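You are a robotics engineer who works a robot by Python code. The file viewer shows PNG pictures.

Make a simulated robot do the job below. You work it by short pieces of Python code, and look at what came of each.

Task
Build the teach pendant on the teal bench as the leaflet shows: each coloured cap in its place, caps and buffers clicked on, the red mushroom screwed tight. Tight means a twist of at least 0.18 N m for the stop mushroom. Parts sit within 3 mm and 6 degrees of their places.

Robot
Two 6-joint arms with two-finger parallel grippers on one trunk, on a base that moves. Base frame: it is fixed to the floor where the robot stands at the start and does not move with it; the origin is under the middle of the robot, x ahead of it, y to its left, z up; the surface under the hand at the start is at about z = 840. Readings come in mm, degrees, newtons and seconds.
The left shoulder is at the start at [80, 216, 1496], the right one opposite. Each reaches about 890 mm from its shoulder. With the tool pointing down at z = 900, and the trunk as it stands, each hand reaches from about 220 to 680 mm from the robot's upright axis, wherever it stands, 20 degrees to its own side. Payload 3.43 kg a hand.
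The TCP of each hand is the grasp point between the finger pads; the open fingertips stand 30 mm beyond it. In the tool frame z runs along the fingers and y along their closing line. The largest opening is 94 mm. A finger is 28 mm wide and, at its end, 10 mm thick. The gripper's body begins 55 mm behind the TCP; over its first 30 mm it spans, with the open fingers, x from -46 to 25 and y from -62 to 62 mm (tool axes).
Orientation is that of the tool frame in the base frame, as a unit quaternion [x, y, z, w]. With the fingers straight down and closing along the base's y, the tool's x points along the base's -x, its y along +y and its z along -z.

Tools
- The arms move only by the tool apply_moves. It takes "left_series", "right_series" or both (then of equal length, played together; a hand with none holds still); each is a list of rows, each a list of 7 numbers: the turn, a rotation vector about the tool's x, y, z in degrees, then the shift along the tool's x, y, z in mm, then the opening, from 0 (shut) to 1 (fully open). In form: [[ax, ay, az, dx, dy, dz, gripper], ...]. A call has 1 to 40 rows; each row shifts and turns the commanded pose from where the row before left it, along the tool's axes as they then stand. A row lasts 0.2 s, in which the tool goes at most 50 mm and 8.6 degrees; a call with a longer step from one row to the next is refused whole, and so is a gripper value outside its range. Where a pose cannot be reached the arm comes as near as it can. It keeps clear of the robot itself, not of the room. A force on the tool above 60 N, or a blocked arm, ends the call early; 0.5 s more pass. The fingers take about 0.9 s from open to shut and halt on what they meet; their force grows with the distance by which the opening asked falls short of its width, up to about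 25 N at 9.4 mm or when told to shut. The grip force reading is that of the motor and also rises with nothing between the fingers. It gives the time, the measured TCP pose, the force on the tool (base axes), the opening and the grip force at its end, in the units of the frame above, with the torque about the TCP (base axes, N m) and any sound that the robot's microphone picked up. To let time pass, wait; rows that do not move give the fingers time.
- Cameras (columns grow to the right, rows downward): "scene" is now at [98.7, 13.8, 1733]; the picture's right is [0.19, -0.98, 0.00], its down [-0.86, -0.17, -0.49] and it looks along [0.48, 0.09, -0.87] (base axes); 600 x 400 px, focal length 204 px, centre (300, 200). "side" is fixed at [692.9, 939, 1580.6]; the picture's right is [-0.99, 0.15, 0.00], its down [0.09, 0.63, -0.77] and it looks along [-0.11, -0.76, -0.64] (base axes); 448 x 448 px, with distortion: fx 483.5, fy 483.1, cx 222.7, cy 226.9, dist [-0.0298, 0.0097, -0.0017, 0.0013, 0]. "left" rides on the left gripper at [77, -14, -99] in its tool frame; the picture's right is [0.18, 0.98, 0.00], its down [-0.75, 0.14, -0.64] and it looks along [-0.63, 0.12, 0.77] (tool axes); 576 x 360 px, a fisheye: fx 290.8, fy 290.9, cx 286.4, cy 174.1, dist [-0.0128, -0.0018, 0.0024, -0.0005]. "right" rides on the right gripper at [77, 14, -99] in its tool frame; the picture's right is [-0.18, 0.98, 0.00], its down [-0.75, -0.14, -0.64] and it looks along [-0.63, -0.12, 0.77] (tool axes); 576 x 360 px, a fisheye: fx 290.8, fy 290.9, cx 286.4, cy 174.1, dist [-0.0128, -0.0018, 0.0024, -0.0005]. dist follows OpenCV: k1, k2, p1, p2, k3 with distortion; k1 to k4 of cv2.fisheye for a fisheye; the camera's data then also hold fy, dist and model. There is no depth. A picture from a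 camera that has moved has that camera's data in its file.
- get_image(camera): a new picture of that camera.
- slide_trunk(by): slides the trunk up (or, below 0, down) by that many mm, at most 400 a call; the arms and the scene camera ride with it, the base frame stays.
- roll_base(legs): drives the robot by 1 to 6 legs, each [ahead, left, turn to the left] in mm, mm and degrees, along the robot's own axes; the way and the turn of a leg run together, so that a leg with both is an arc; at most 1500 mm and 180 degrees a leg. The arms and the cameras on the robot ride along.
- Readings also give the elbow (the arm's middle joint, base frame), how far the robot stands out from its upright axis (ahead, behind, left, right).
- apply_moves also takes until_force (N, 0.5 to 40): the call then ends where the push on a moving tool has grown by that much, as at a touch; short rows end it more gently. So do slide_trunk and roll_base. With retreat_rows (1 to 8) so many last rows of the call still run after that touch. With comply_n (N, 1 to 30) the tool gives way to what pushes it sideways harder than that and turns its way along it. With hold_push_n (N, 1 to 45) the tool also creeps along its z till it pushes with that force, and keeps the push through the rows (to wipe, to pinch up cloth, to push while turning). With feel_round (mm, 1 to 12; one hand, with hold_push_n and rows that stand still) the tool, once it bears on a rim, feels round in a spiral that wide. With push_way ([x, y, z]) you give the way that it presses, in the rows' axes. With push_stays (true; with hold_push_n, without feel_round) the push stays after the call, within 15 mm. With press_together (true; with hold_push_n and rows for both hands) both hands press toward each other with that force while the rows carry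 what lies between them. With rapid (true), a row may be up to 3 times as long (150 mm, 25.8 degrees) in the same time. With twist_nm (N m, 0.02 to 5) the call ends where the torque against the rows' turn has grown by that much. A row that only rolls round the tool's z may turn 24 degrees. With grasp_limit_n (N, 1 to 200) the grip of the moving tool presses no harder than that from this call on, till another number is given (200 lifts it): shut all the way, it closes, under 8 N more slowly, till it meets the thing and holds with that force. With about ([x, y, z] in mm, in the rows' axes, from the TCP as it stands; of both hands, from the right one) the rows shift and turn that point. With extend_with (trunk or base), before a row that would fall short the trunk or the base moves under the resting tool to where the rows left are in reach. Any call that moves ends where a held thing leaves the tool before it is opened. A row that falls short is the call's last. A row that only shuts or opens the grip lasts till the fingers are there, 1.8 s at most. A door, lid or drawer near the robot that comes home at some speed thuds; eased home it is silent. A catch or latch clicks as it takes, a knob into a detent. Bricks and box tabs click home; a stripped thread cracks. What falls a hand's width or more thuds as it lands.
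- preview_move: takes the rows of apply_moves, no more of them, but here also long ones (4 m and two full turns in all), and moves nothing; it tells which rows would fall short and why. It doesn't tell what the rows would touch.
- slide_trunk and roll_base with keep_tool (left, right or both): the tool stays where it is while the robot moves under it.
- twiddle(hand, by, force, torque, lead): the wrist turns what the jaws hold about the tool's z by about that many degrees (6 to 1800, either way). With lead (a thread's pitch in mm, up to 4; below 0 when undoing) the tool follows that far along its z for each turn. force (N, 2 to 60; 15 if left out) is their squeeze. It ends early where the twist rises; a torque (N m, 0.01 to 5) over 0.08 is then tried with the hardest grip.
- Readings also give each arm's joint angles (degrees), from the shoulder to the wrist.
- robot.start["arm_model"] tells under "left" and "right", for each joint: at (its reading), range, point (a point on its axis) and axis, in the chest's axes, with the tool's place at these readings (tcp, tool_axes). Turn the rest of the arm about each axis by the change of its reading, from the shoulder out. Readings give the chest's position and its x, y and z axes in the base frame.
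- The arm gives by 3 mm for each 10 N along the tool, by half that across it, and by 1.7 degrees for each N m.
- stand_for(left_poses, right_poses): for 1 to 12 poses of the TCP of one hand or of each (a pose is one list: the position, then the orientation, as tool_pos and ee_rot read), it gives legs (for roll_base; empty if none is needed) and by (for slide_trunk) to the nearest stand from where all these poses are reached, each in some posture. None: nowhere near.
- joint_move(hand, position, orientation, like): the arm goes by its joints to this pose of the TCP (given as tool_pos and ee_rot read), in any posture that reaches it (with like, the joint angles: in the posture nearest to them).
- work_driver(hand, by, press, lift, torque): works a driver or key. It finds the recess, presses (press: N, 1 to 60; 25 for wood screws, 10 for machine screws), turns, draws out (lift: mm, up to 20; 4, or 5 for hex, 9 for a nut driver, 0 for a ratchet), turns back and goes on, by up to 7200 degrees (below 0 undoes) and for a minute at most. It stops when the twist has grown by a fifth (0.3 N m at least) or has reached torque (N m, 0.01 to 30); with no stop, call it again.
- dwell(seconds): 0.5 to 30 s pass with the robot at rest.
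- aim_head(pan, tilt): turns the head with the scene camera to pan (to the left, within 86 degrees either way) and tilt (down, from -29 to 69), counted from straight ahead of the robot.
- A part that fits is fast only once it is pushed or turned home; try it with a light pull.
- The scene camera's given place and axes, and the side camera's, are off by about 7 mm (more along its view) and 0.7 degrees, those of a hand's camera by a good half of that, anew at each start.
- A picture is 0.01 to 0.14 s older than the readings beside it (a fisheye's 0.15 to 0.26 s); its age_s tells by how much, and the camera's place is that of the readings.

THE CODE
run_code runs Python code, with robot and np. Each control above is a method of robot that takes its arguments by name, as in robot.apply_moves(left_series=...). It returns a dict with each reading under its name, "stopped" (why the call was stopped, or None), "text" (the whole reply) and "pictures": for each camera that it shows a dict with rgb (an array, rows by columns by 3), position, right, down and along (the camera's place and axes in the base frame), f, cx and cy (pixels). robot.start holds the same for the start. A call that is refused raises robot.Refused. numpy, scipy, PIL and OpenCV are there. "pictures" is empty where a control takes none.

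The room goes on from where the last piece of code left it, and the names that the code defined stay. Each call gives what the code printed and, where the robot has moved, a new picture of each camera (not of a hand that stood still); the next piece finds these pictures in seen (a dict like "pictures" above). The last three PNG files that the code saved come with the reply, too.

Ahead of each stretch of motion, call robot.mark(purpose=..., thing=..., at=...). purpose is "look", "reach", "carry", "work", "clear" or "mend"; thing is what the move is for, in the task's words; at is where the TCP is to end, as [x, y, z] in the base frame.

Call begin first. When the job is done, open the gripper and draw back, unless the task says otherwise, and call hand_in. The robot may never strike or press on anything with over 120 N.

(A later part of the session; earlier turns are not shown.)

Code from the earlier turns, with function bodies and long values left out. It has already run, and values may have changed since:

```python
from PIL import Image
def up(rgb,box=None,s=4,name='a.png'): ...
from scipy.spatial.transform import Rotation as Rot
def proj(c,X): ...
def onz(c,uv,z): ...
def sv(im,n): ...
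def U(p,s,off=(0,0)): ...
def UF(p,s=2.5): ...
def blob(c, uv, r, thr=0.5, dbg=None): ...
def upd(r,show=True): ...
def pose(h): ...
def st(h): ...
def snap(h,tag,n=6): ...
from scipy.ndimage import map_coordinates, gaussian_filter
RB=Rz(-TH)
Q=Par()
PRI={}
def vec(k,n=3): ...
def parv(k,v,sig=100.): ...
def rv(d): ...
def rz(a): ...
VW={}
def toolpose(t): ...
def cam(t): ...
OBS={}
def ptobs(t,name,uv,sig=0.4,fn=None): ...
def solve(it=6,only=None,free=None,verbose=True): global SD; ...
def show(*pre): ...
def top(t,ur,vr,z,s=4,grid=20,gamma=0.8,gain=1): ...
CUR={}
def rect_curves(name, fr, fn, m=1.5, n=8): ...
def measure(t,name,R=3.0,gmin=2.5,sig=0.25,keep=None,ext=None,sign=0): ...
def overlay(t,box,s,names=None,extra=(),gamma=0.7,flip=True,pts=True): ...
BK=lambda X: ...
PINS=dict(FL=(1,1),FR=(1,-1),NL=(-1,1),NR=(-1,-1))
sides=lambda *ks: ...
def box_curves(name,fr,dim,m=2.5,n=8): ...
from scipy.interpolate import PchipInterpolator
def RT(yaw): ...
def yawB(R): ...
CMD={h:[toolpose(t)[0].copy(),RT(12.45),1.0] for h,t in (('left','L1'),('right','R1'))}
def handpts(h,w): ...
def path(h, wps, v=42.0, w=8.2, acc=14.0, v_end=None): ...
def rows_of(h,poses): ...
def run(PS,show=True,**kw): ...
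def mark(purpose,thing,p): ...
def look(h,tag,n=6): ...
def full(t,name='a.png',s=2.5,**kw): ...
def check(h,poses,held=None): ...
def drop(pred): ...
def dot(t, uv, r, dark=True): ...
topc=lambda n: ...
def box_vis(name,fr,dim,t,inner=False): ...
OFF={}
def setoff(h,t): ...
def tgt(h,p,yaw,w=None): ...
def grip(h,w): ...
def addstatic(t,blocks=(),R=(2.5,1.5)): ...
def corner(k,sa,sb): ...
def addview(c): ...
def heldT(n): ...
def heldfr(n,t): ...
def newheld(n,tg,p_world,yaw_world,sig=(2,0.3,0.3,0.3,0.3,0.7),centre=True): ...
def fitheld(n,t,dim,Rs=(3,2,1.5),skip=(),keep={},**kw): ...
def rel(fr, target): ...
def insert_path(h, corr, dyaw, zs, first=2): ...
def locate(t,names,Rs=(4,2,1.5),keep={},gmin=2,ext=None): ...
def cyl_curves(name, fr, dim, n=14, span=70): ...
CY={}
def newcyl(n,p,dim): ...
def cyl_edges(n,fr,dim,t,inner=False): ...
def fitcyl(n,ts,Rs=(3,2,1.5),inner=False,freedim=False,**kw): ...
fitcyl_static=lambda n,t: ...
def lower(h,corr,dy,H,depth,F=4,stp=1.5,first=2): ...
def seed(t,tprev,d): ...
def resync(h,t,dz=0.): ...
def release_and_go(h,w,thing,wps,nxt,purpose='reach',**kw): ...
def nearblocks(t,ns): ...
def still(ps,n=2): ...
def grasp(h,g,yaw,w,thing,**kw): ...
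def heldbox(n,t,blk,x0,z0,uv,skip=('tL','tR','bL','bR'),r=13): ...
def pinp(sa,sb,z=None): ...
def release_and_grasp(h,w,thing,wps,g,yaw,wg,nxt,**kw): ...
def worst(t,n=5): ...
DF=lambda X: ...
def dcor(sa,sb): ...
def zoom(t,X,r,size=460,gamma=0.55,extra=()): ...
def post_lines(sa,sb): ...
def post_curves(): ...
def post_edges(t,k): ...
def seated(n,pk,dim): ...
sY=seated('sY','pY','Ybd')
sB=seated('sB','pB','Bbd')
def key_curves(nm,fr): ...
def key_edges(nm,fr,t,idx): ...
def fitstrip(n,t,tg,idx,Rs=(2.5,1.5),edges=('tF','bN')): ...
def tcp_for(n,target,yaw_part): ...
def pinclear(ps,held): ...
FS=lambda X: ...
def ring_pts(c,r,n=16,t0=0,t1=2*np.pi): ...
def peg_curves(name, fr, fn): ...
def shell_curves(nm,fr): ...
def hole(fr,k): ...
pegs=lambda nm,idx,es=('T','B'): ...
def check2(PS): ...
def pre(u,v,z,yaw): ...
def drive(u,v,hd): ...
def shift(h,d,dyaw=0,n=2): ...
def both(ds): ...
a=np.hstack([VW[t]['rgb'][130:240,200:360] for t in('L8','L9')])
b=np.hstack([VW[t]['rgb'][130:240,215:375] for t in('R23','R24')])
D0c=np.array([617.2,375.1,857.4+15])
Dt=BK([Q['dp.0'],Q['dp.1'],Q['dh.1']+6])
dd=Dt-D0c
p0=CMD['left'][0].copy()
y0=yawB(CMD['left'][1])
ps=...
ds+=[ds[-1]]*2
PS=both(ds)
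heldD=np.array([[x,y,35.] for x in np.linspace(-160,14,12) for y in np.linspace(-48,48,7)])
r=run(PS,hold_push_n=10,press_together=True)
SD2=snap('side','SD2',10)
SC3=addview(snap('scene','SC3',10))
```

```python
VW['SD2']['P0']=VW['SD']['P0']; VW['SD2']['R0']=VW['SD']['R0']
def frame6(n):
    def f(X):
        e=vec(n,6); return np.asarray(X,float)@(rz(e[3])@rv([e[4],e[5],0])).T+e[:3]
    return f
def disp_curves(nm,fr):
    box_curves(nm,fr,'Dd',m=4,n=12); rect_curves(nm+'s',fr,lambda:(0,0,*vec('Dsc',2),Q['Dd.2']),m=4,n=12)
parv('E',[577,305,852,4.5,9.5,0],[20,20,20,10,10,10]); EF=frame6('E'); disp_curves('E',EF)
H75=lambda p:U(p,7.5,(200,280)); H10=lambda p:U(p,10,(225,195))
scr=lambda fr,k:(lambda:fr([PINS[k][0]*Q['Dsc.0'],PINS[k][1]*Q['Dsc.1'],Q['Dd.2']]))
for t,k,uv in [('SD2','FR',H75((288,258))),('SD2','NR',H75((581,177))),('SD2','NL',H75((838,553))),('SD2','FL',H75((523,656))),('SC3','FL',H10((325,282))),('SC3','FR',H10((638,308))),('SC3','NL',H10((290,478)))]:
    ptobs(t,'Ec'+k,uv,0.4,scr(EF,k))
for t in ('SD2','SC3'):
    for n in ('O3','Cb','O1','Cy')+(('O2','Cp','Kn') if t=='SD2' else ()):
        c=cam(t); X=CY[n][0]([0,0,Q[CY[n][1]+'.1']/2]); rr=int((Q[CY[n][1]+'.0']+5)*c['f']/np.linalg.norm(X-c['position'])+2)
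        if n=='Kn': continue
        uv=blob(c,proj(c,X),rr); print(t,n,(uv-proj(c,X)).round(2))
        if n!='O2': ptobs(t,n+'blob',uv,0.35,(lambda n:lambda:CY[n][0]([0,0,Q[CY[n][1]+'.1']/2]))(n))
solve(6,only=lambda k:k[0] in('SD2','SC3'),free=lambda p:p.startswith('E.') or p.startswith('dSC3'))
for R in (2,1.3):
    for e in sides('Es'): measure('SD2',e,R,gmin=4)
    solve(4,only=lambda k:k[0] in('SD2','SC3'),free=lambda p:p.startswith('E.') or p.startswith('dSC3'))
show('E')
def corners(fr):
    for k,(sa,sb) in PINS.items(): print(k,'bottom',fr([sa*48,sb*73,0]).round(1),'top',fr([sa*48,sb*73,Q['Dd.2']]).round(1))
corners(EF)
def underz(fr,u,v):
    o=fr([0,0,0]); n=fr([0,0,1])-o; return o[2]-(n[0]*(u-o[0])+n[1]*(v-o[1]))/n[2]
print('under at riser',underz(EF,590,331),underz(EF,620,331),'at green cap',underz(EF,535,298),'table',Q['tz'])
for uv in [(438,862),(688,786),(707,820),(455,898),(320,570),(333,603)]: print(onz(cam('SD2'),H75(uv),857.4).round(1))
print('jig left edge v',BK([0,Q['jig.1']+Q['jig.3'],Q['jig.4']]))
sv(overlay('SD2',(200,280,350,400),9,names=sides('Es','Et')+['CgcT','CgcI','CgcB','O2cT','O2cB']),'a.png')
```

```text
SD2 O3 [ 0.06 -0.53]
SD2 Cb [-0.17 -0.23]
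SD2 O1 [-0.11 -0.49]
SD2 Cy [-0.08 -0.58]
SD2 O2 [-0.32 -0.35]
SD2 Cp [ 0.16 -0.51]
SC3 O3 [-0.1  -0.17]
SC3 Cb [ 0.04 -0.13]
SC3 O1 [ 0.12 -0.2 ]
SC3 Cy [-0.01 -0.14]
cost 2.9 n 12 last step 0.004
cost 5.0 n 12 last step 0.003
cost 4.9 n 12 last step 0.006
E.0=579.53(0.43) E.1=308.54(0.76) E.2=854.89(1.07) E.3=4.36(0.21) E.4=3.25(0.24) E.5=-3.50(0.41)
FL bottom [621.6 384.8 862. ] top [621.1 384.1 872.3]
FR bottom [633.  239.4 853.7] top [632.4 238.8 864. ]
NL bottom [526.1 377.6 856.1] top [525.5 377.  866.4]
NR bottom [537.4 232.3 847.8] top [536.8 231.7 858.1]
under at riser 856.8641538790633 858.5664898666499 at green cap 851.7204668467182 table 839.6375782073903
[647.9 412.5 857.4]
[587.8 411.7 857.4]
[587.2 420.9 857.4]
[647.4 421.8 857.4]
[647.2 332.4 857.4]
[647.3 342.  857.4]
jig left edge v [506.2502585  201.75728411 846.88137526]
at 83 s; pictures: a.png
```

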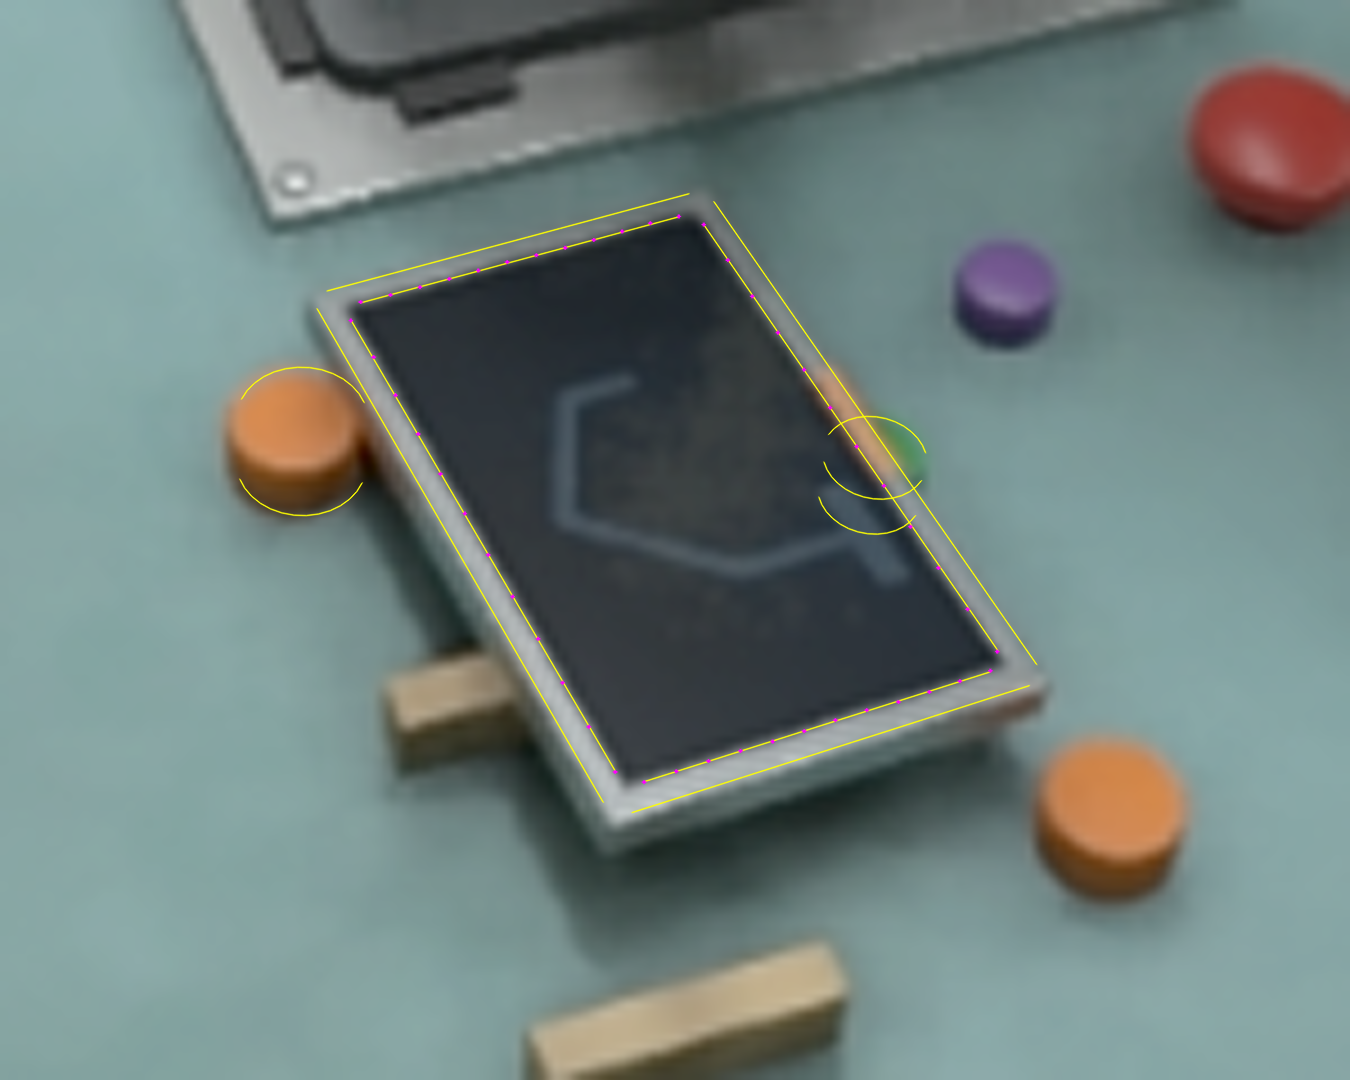

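```python
def path6(h,wps,v=42.,w=8.2,acc=12.):
    p0,R0,g0=CMD[h]; K=[np.r_[p0,0,0,0,g0]]
    for p,R,wd in wps: K.append(np.r_[p,np.degrees(Rot.from_matrix(R@R0.T).as_rotvec()),wd/94])
    K=np.array(K); wt=v/w; dist=lambda A:np.maximum(np.linalg.norm(np.diff(A[:,:3],axis=0),axis=1),np.linalg.norm(np.diff(A[:,3:6],axis=0),axis=1)*wt)
    s=np.r_[0,np.cumsum(np.maximum(dist(K),1e-3))]; F=PchipInterpolator(s,K)(np.linspace(0,s[-1],2001)); S=np.r_[0,np.cumsum(dist(F)+1e-9)]; n=1
    while True:
        stp=np.minimum(v,acc*np.minimum(np.arange(1,n+1),np.arange(n,0,-1)))
        if stp.sum()>=S[-1]: break
        n+=1
    ss=np.cumsum(stp)*S[-1]/stp.sum(); G_=np.stack([np.interp(ss,S,F[:,j]) for j in range(7)],-1)
    return [(g[:3],rv(g[3:6])@R0,float(np.clip(g[6],0,1))) for g in G_]
def dpose(h,Ec,RE,gap,depth,hook=2.0):
    # hand pose against a display with bottom centre Ec and axes RE
    s=1 if h=='left' else -1; R=RE@rv([-s*hook,0,0])@RT(-90*s)
    tip=Ec+RE@np.array([0,s*(73+gap),Q['Dd.2']-depth]); return tip-R@np.array([-14,0,30.]),R
e=vec('E',6); Ec=e[:3]; RE=rz(e[3])@rv([e[4],e[5],0])
for h,t in (('left','L10'),('right','R25')):
    CMD[h][0]=toolpose(t)[0].copy(); CMD[h][1]=RT(-90.05 if h=='left' else 89.8); OFF[h]=np.zeros(4)
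    print(h,dpose(h,Ec,RE,0,7)[0].round(1),np.degrees(dpose(h,Ec,RE,0,7)[1][:2,2]).round(1))
WD={'left':64,'right':72}
pL,RL=dpose('left',Ec,RE,6,-6); pR,RR=dpose('right',Ec,RE,6,-6)
cl,cr=CMD['left'],CMD['right']
psL=path6('left',[(cl[0]+[0,25,16],cl[1],64),(np.array([555,300,936]),rv([1,-1.5,2])@cl[1],64),(pL+[-2,-8,18],RL,64),(pL,RL,64)],v=36,acc=9)
psR=path6('right',[(cr[0]+[0,15,16],cr[1],72),(np.array([545,130,936]),rv([2,-1.5,2])@cr[1],72),(pR+[-2,-8,24],RR,72),(pR,RR,72)],v=28,acc=7)
PS={'left':psL,'right':still(psR)}
fp=lambda w:handpts('left',w)[-32:-8]
print(len(psL),len(psR),check2(PS),check('left',psL)['arm'],check('right',psR)['arm'],pinclear(psL,handpts('left',64)),pinclear(psR,handpts('right',72)))
```

```text
left [570.8 394.2 892.6] [3.4 1.5]
right [584.5 218.9 882.6] [3.1 5.5]
12 12 23 42 41 13.8 14.3
at 83 s; pictures: none, as the robot has not moved
```

```python
def run(PS,show=True,**kw):
    n=max(len(v) for v in PS.values()); PS={h:list(v)+[v[-1]]*(n-len(v)) for h,v in PS.items()}
    args={h+'_series':rows_of(h,v) for h,v in PS.items()}
    t=robot.preview_move(**args)['text']
    if 'short' in t: print('PREVIEW',t); raise RuntimeError('preview falls short')
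    r=upd(robot.apply_moves(**args,**kw),show)
    for h,v in PS.items():
        if r['stopped'] or any(k in kw for k in ('hold_push_n','comply_n','feel_round')):
            p,R=pose(h); R=RB@R; near=np.degrees(np.linalg.norm(Rot.from_matrix(R@v[-1][1].T).as_rotvec()))<2.5
            CMD[h]=[RB@p,v[-1][1].copy() if near else R,v[-1][2]]
        else: CMD[h]=[v[-1][0].copy(),v[-1][1].copy(),v[-1][2]]
        if show: st(h)
    ex_={k:v for k,v in r.items() if k not in robot.start and 'allow a turn' not in k and not k.startswith('stopped')}
    if ex_ and show: print(ex_)
    return r
for h,t in (('left','L10'),('right','R25')): CMD[h][1]=toolpose(t)[1].copy()
cl,cr=CMD['left'],CMD['right']
psL=path6('left',[(cl[0]+[0,25,16],cl[1],64),(np.array([555,300,936]),rv([1,-1.5,2])@cl[1],64),(pL+[-2,-8,18],RL,64),(pL,RL,64)],v=36,acc=9)
psR=path6('right',[(cr[0]+[0,15,16],cr[1],72),(np.array([545,130,936]),rv([2,-1.5,2])@cr[1],72),(pR+[-2,-8,24],RR,72),(pR,RR,72)],v=28,acc=7)
mark('mend','display',pL)
r=run({'left':psL,'right':still(psR)})
look('left','L11'); look('right','R26')
full('L11','a.png',names=sides('Es')+['EtL','EbL','KncT','KncB','O3cT','O3cB']); full('R26','b.png',names=sides('Es')+['EtR','EbR','O2cT','O2cB','CpcT','CpcB','jigL','outL'])
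```

```text
stopped: None | t 85.7
left uvz [570.1 399.5 904.1] yaw -85.73 zax [3.22 1.23] F [0.3 0.8 0. ] T [ 0.03 -0.    0.02] w 64.0 gf 0.1 q [13.5, -11.2, 0.0, 111.6, -0.6, -96.9, -97.0]
right uvz [582.8 213.3 896.7] yaw 94.81 zax [3.06 5.46] F [-0.3  0.4 -0.7] T [ 0.03 -0.02  0.01] w 72.4 gf 0.0 q [-45.0, 10.4, 0.0, 86.2, 1.9, -90.6, -52.0]
{'left_mean force': [0.75, -0.05, -0.33], 'right_mean force': [-0.27, -0.04, -0.45]}
at 86 s; pictures: scene, right, left, side, a.png, b.png
```

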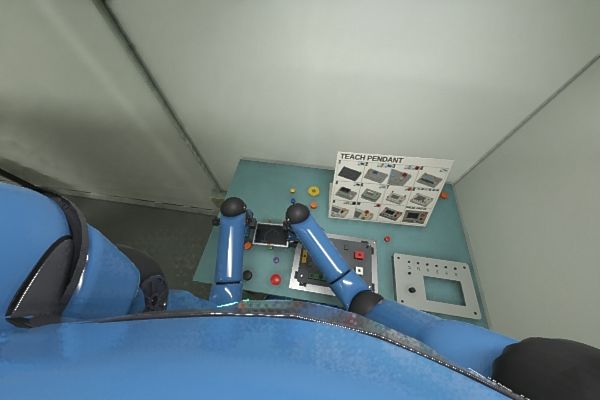

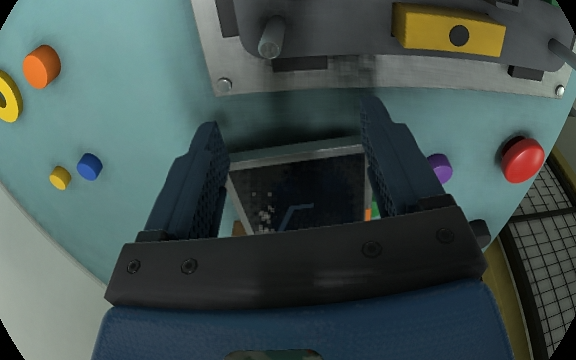

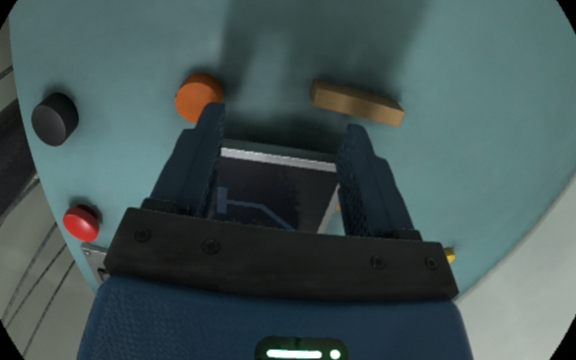

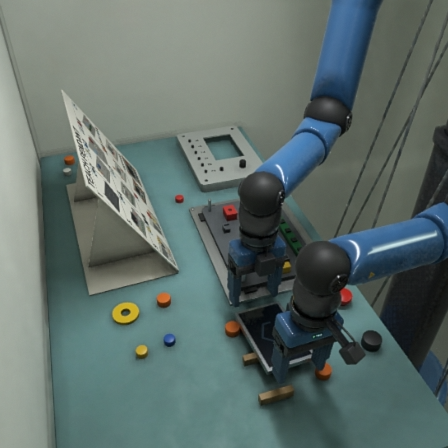

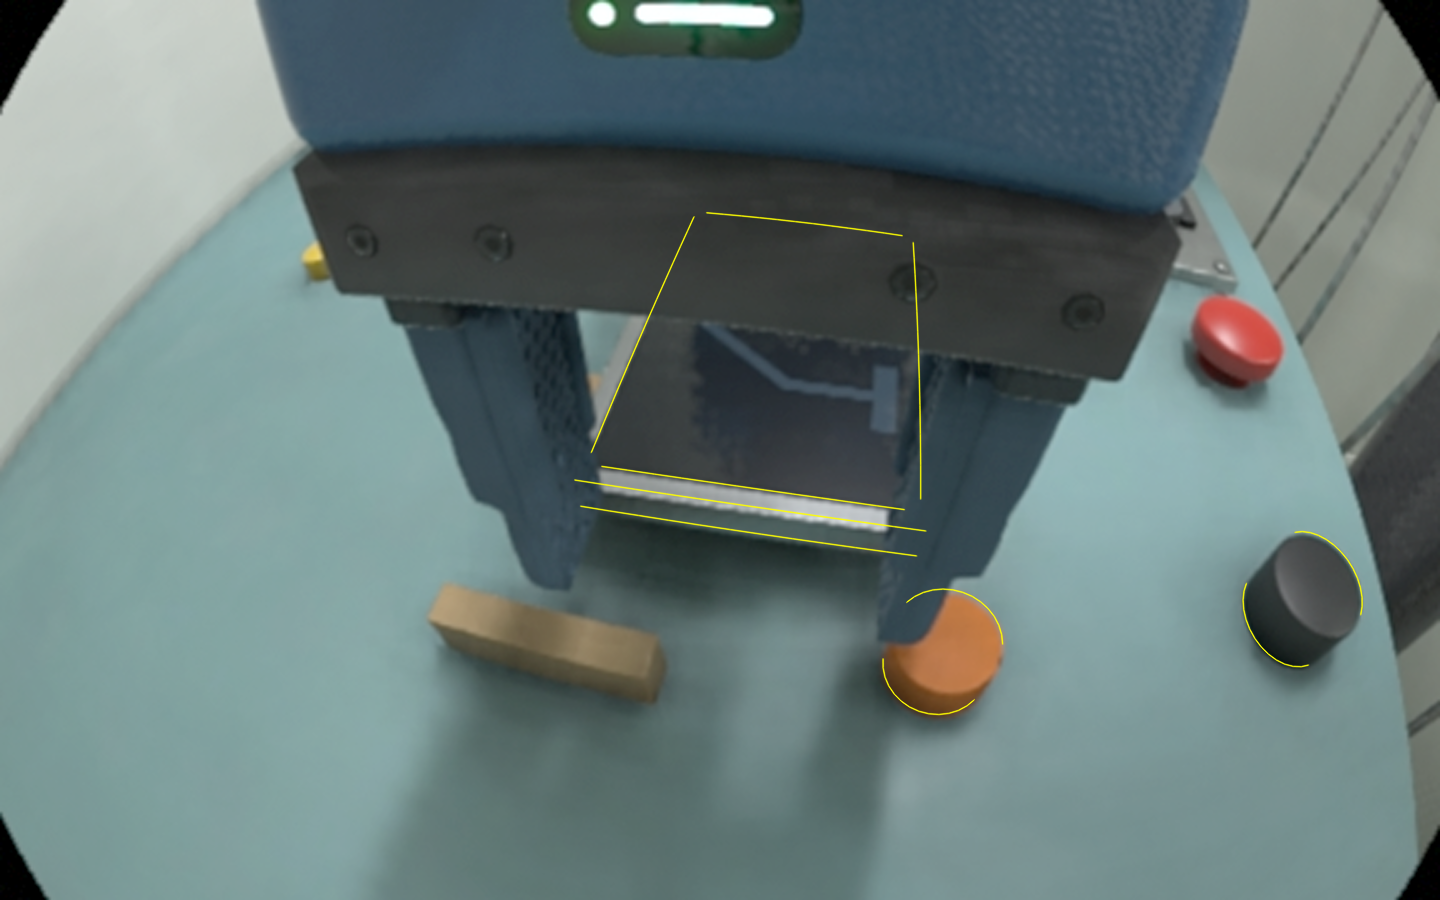

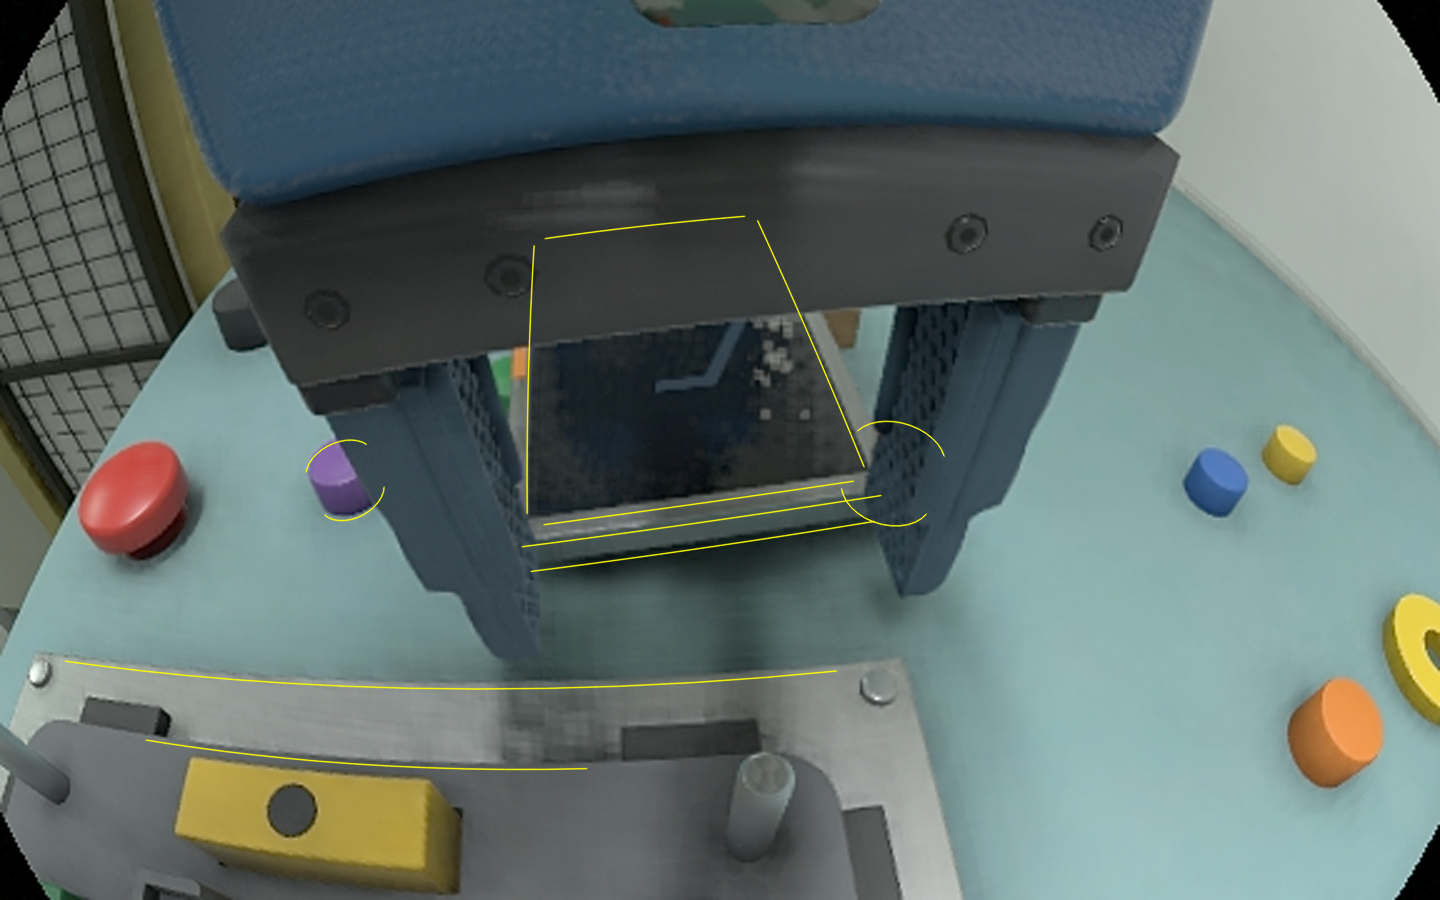

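```python
ptobs('R26','scrFL',UF((879,686)),0.5)
solve(4,only=lambda k:k[0]=='R26',free=lambda p:p.startswith('dR26.'),verbose=False)
locate('R26',[e for n in('Cy','Cb','O1') for e in cyl_edges(n,*CY[n],'R26')[:2]]+['sYtF','sYtL','sYtN','pinFL+','pinFL-','outL'],Rs=(3,2,1.5),gmin=3,keep={'outL':lambda i:i>10 or i<2})
locate('L11',['KncT','KncB','O3cB','O3cT'],Rs=(3,2,1.5))
parv('ht',[0],1)
OBS[('tie','Esupport')]=lambda:np.array([(underz(EF,588,332.2)-Q['D.2'])/0.4,(underz(EF,534,297)-Q['tz']-Q['capd.1'])/0.5])
for t,k,uv in [('R26','NR',UF((530,520))),('R26','FR',UF((866,467)))]: ptobs(t,'Ec'+k,uv,0.6,scr(EF,k))
solve(4,only=lambda k:k[1][0]=='E',free=lambda p:p.startswith('E.'))
for R in (2.5,1.5):
    for t,es in (('L11',['EsL','EsF']),('R26',['EsR','EsF','EsN'])):
        for e_ in es: measure(t,e_,R,gmin=3)
    solve(3)
show('E','dL11','dR26'); corners(EF); worst('L11'); worst('R26'); worst('SD2')
# also the pin not yet measured, from the left camera's earlier picture
ptobs('L10','scrFL',UF((324,787)),0.5); ptobs('L10','sBdot',dot('L10',UF((768,415)),10),0.3,lambda:sB([0,0,Q['Bbd.2']+0.5])); ptobs('L10','sYdot',dot('L10',UF((791,729)),13),0.3,lambda:sY([0,0,Q['Ybd.2']+0.5]))
solve(4,only=lambda k:k[0]=='L10',free=lambda p:p.startswith('dL10.'),verbose=False)
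Q['PNL.0']=Q['PNR.0']; PRI['PNL.0']=(Q['PNR.0'],3)
locate('L10',['pinFL+','pinFL-','sYtF','sYtN','sYtR','sBtF','sBtN','sBtR','outL']+cyl_edges('O1',*CY['O1'],'L10')[:2],Rs=(2,1.5),gmin=3)
for R in (3,1.5):
    for e_ in '+-': measure('L10','pinNL'+e_,R,gmin=2); measure('R26','pinNL'+e_,R,gmin=2)
    solve(3)
show('PFL','PFR','PNL','PNR','E'); worst('L10')
sv(np.hstack([overlay('L11',(190,110,370,230),4),overlay('R26',(205,110,385,230),4)]),'a.png'); full('L10','b.png')
```

```text
cost 12.2 n 6 last step 0.023
cost 1521.4 n 533 last step 0.048
cost 1520.0 n 533 last step 0.009
E.0=579.39(0.28) E.1=309.19(0.32) E.2=855.50(0.42) E.3=4.34(0.12) E.4=3.28(0.18) E.5=-3.70(0.20)
dL11.0=0.05(0.32) dL11.1=-0.56(0.35) dL11.2=0.36(0.32) dL11.3=-0.00(0.07) dL11.4=0.00(0.06) dL11.5=-0.04(0.06)
dR26.0=-0.68(0.25) dR26.1=-0.72(0.35) dR26.2=-0.53(0.25) dR26.3=-0.06(0.06) dR26.4=-0.03(0.04) dR26.5=0.00(0.03)
FL bottom [621.5 385.4 862.8] top [620.9 384.7 873.2]
FR bottom [632.8 240.1 854.4] top [632.2 239.4 864.8]
NL bottom [526.  378.3 856.6] top [525.3 377.7 867. ]
NR bottom [537.3 233.  848.2] top [536.7 232.3 858.6]
[(0.21, 'KncT'), (0.2, 'EsL'), (0.15, 'O3cT'), (0.15, 'O3cB'), (0.1, 'KncB')]
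[(1.0, 'EcFR'), (0.55, 'outL'), (0.47, 'scrFL'), (0.39, 'sYtF'), (0.38, 'EcNR')]
[(0.48, 'O3blob'), (0.45, 'Cyblob'), (0.45, 'Cpblob'), (0.39, 'O1blob'), (0.37, 'EcFR')]
cost 1543.5 n 541 last step 0.011
cost 1544.1 n 541 last step 0.007
PFL.0=78.13(0.91) PFL.1=121.89(0.12)
PFR.0=78.02(0.91) PFR.1=-122.16(0.17)
PNL.0=-75.24(0.93) PNL.1=122.24(0.15)
PNR.0=-75.69(0.91) PNR.1=-122.09(0.18)
E.0=579.42(0.27) E.1=309.18(0.32) E.2=855.58(0.42) E.3=4.33(0.12) E.4=3.26(0.18) E.5=-3.71(0.20)
[(0.54, 'pinFL-'), (0.32, 'sBdot'), (0.3, 'pinNL+'), (0.27, 'sYtF'), (0.25, 'sBtN')]
at 86 s; pictures: a.png, b.png
```

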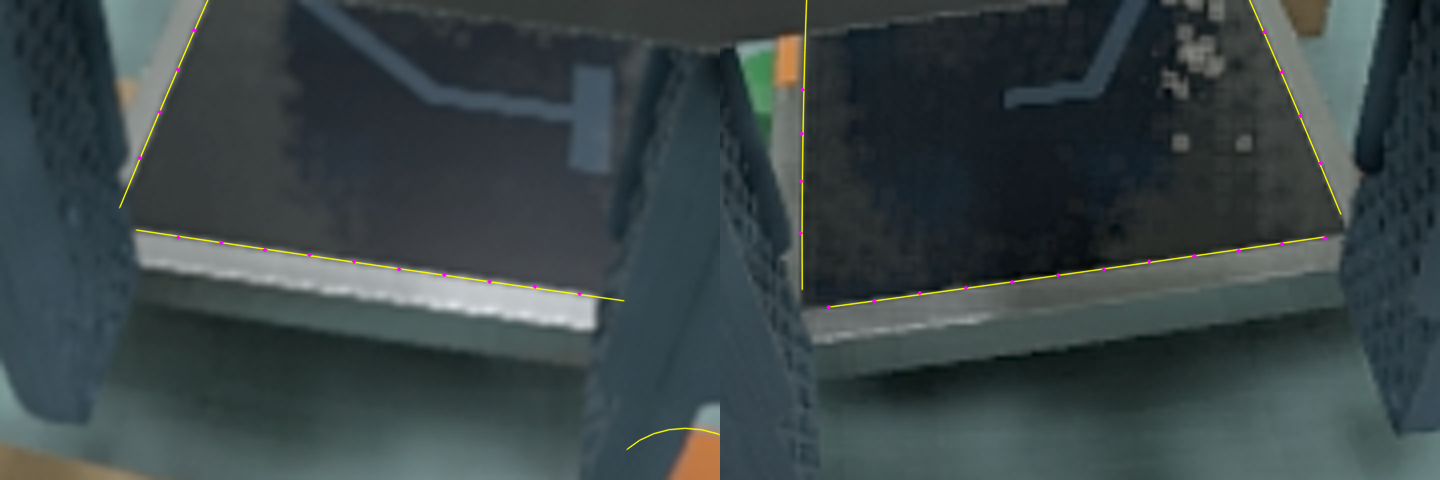

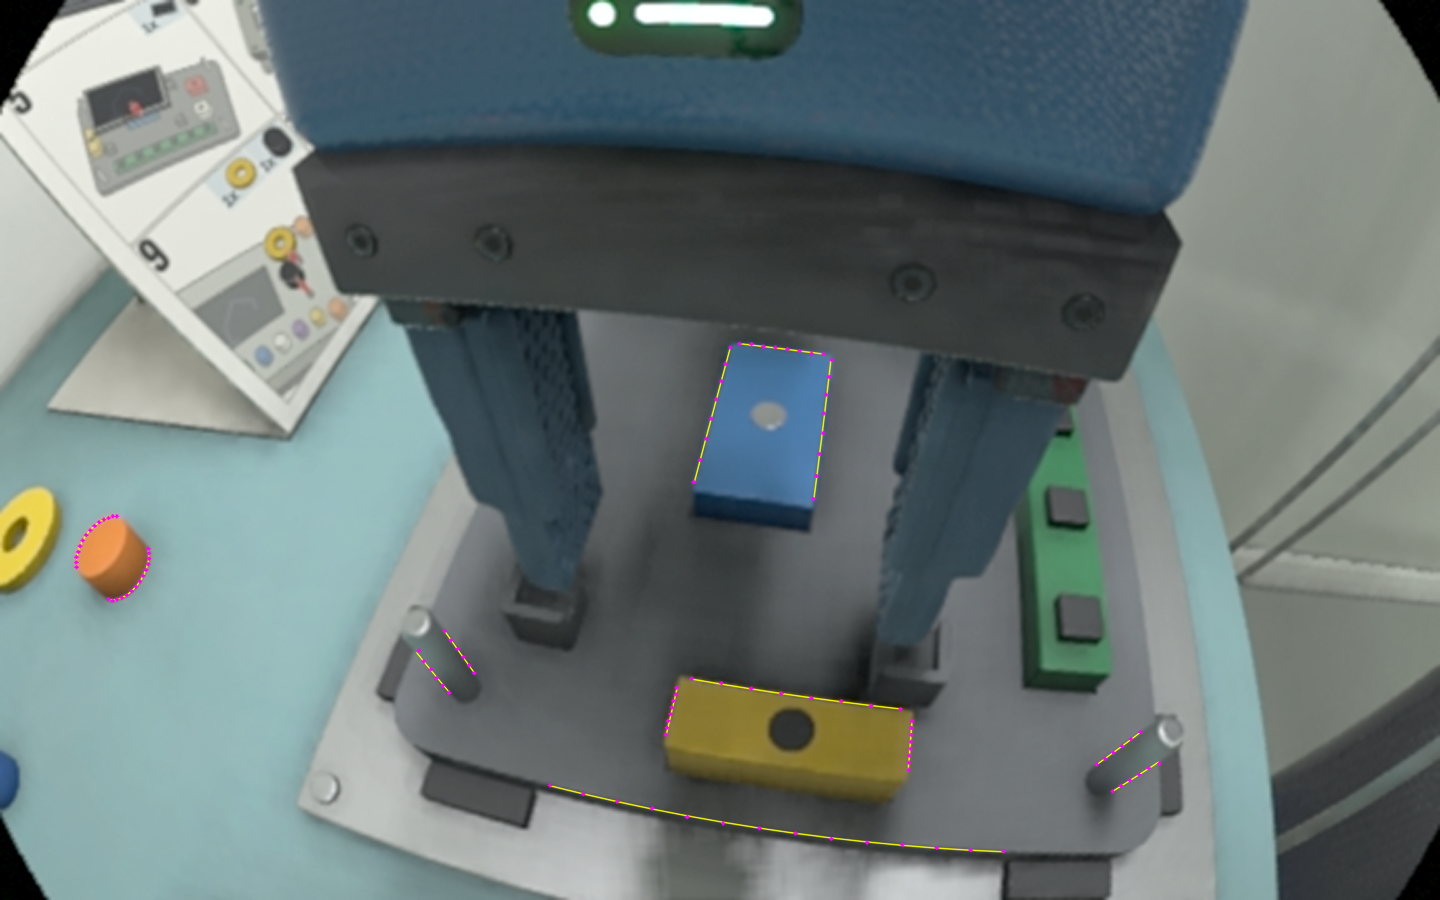

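```python
import inspect
e=vec('E',6); Ec=e[:3]; RE=rz(e[3])@rv([e[4],e[5],0]); print(e)
for h,t in (('left','L11'),('right','R26')):
    p,R=toolpose(t); print(h,'vis',p.round(1),'cmd',CMD[h][0].round(1),'dR',np.degrees(Rot.from_matrix(R@CMD[h][1].T).as_rotvec()).round(2),CMD[h][2]*94)
    pr,Rr=pose(h); print('  reading',(RB@pr).round(1))
    pt,Rt=dpose(h,Ec,RE,1,7); print('  target',pt.round(1),'dR',np.degrees(Rot.from_matrix(Rt@R.T).as_rotvec()).round(2))
    s=1 if h=='left' else -1
    for y in (-1,1):
        for x in (-14,14):
            tip=p+R@np.array([x,y*(CMD[h][2]*47+5),30]); print('   tip in disp frame',(RE.T@(tip-Ec)).round(1))
for c in ('left','right'):
    im=robot.get_image(camera=c)['pictures'][c]['rgb']; Image.fromarray(im).resize((1152,720),Image.LANCZOS).save(f'now_{c}.png')
```

```text
[579.41908388 309.17571009 855.58430059   4.32964872   3.26453608
  -3.70547594]
left vis [570.4 398.6 904.8] cmd [569.6 399.3 905.9] dR [-0.28  0.14 -0.13] 64.0
  reading [570.1 399.5 904.1]
  target [570.6 395.8 893.5] dR [ 0.31 -0.35  0.09]
   tip in disp frame [-36.4  77.4  14.9]
   tip in disp frame [-36.4 105.4  13.8]
   tip in disp frame [37.5 77.3 14.4]
   tip in disp frame [ 37.6 105.2  13.3]
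right vis [581.9 212.6 896.7] cmd [584.2 212.1 895.2] dR [-0.08 -0.03  0.2 ] 72.0
  reading [582.8 213.3 896.7]
  target [584.3 218.5 883.3] dR [ 0.11 -0.17 -0.24]
   tip in disp frame [ 38.9 -78.9  17.1]
   tip in disp frame [  39.  -106.8   16.2]
   tip in disp frame [-43.1 -79.2  17.4]
   tip in disp frame [ -43.  -107.2   16.4]
at 86 s; pictures: now_left.png, now_right.png
```

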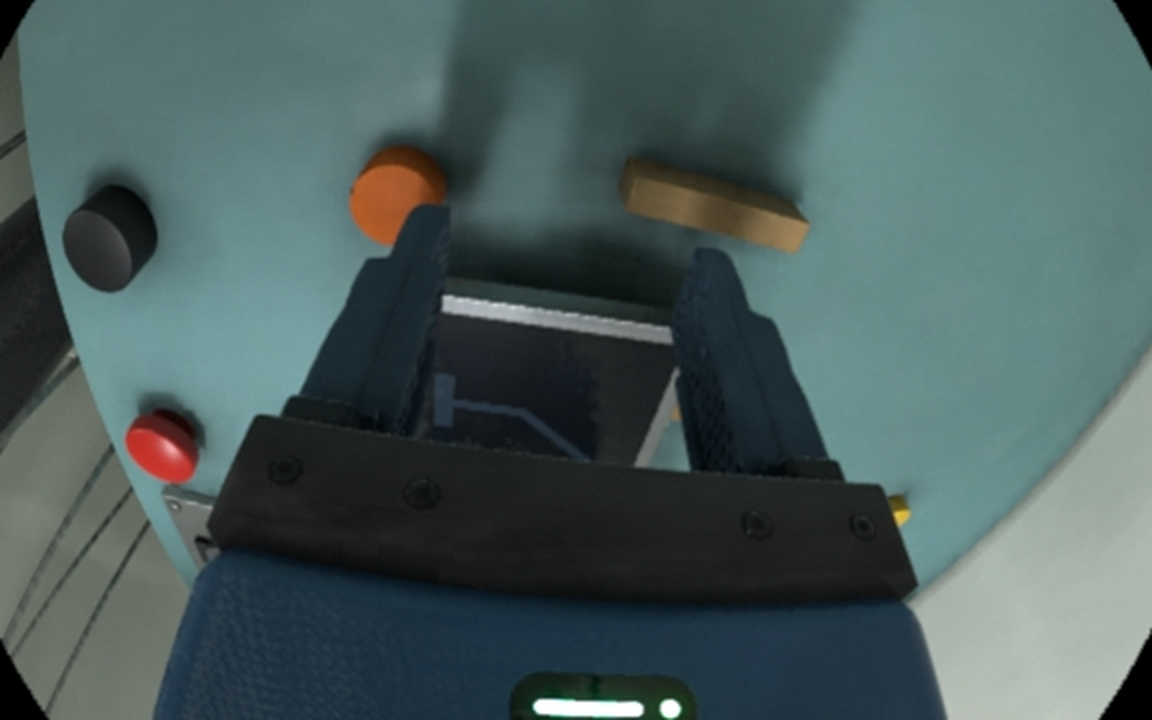

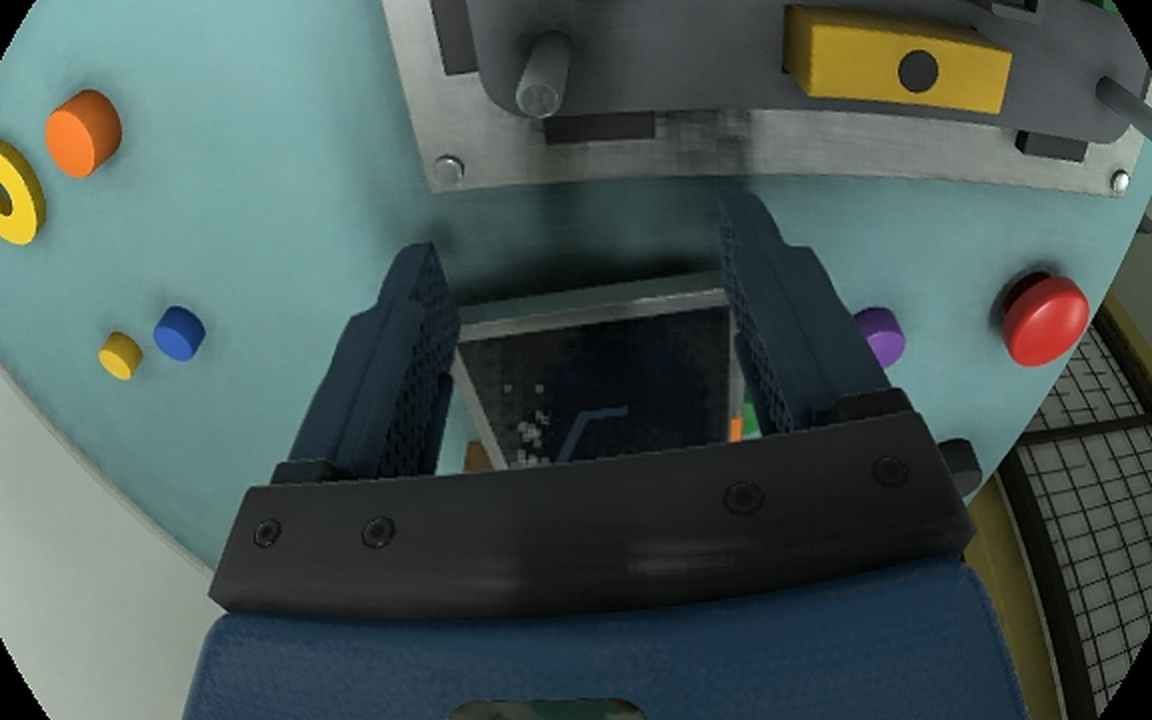

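```python
PS={}
for h,t in (('left','L11'),('right','R26')):
    p,R=toolpose(t); dp_=p-CMD[h][0]; dR=R@CMD[h][1].T
    w=CMD[h][2]*94
    p1,R1=dpose(h,Ec,RE,3.5,3); p2,R2=dpose(h,Ec,RE,1.5,7)
    PS[h]=path6(h,[(p1-dp_,dR.T@R1,w),(p2-dp_,dR.T@R2,w)],v=6,acc=3)
    print(h,len(PS[h]))
mark('mend','display',(PS['left'][-1][0]+PS['right'][-1][0])/2)
r=run(PS)
PRE={h:[CMD[h][0].copy(),CMD[h][1].copy(),CMD[h][2]] for h in CMD}
r=run(both([[0,0,0]]*8),hold_push_n=20,press_together=True)
print(r['text'][:1500])
```

```text
left 3
right 4
stopped: None | t 86.9
left uvz [569.  396.6 894. ] yaw -85.8 zax [3.73 1.85] F [-0.2  0.4  0.7] T [-0.01  0.03  0.01] w 64.0 gf 0.0 q [12.7, -12.0, 0.0, 110.3, -1.2, -94.4, -96.2]
right uvz [585.9 218.8 883. ] yaw 94.82 zax [3.15 5.53] F [ 0.  -0.9  0. ] T [-0.01 -0.01 -0.03] w 72.4 gf 0.1 q [-45.3, 11.5, 0.0, 82.0, 1.9, -87.6, -51.8]
stopped: None | t 88.7
left uvz [570.4 393.3 892.5] yaw -85.33 zax [3.79 3.32] F [-1.8 19.8  1.5] T [ 0.54  0.   -0.07] w 64.0 gf 0.0 q [11.1, -12.1, 0.0, 110.5, -2.6, -94.2, -94.4]
right uvz [585.  220.9 879.9] yaw 94.61 zax [3.1  4.24] F [  1.6 -20.7  -0.9] T [-0.55 -0.01  0.12] w 72.4 gf 0.0 q [-45.9, 12.0, 0.0, 81.2, 0.9, -88.0, -51.0]
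{'left_mean force': [-4.34, 16.49, 1.38], 'right_mean force': [4.42, -16.38, -0.49]}
time_s: 88.7
left_tool_pos: [497.7, 482.1, 892.5]
left_ee_rot: [0.615, 0.788, 0.044, 0.001]
left_contact_force: [-5.0, 19.2, 1.5]
left_mean force: [-4.34, 16.49, 1.38]
left_wrist_torque: [0.53, 0.09, -0.07]
left_grip_width: 64.0
left_grip_force: 0.0
left_joint angles: [11.1, -12.1, 0.0, 110.5, -2.6, -94.2, -94.4]
left_elbow: [181.7, 367.0, 1087.8]
right_tool_pos: [540.5, 314.4, 879.9]
right_ee_rot: [0.787, -0.615, -0.009, -0.045]
right_contact_force: [5.0, -20.2, -0.9]
right_mean force: [4.42, -16.38, -0.49]
right_wrist_torque: [-0.54, -0.1, 0.12]
right_grip_width: 72.4
right_grip_force: 0.0
right_joint angles: [-45.9, 12.0, 0.0, 81.2, 0.9, -88.0, -51.0]
right_elbow: [339.7, 42.2, 1104.7]
left joints allow a turn about the tool's z of: [70.0, -260.0]
right joints allow a turn about the tool's z of: [220.0, -120.0]
trunk travel left (down, up): [-783.0, 57.0]
robot x, y, heading: [167.3, 156.8, 6.9]
stands out: [443.0, 378.0, 377.0, 348.0]
chest position: [166.8, 158.4, 1450.5]
chest axes: [[0.9925, 0.1221, -0.0001], [-0.1221, 0.9925, -0.0001], [0.0001, 0.0001, 1.0]]
head pan, tilt: [11.2, 60.8]
at 89 s; pictures: scene, right, left, side
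```

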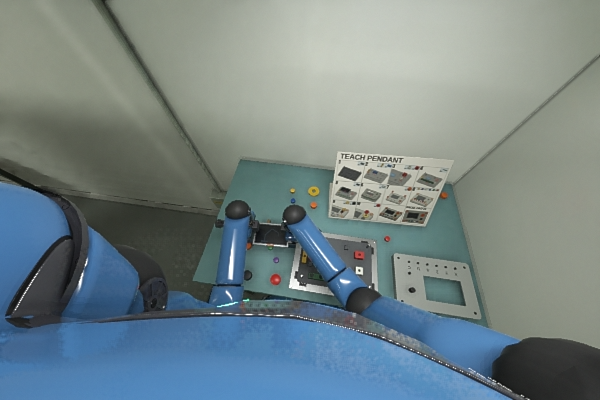

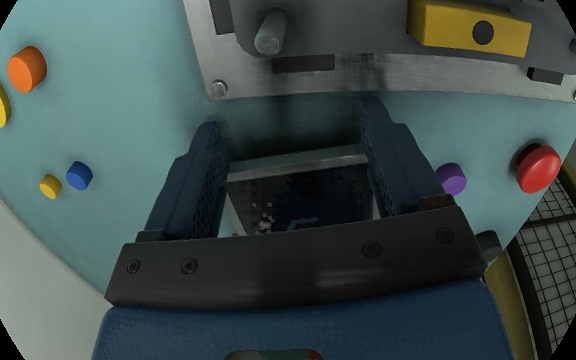

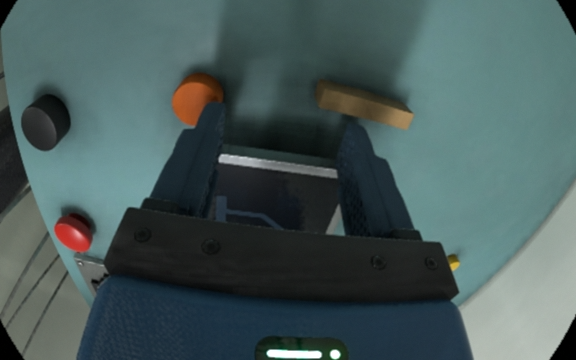

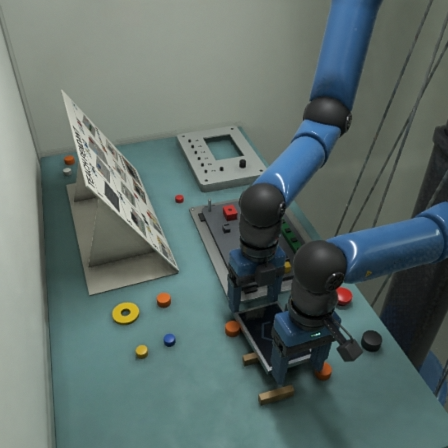

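```python
print([k[1] for k in OBS if k[0]=='L11'],[k[1] for k in OBS if k[0]=='R26'])
look('left','L12'); look('right','R27')
for t,tp in (('L12','L11'),('R27','R26')):
    names=[k[1] for k in OBS if k[0]==tp and k[1] in CUR]
    # start from the same offsets as the last view
    for i in range(6): Q[f'd{t}.{i}']=Q[f'd{tp}.{i}']
    print(t,names)
    full(t,t+'.png',names=names)
```

```text
['KncT', 'KncB', 'O3cB', 'O3cT', 'EsL', 'EsF'] ['scrFL', 'CycT', 'CycB', 'CbcT', 'CbcB', 'O1cT', 'O1cB', 'sYtF', 'sYtL', 'sYtN', 'pinFL+', 'pinFL-', 'outL', 'EcNR', 'EcFR', 'EsR', 'EsF', 'EsN', 'pinNL+']
L12 ['KncT', 'KncB', 'O3cB', 'O3cT', 'EsL', 'EsF']
R27 ['CycT', 'CycB', 'CbcT', 'CbcB', 'O1cT', 'O1cB', 'sYtF', 'sYtL', 'sYtN', 'pinFL+', 'pinFL-', 'outL', 'EsR', 'EsF', 'EsN', 'pinNL+']
at 89 s; pictures: L12.png, R27.png
```

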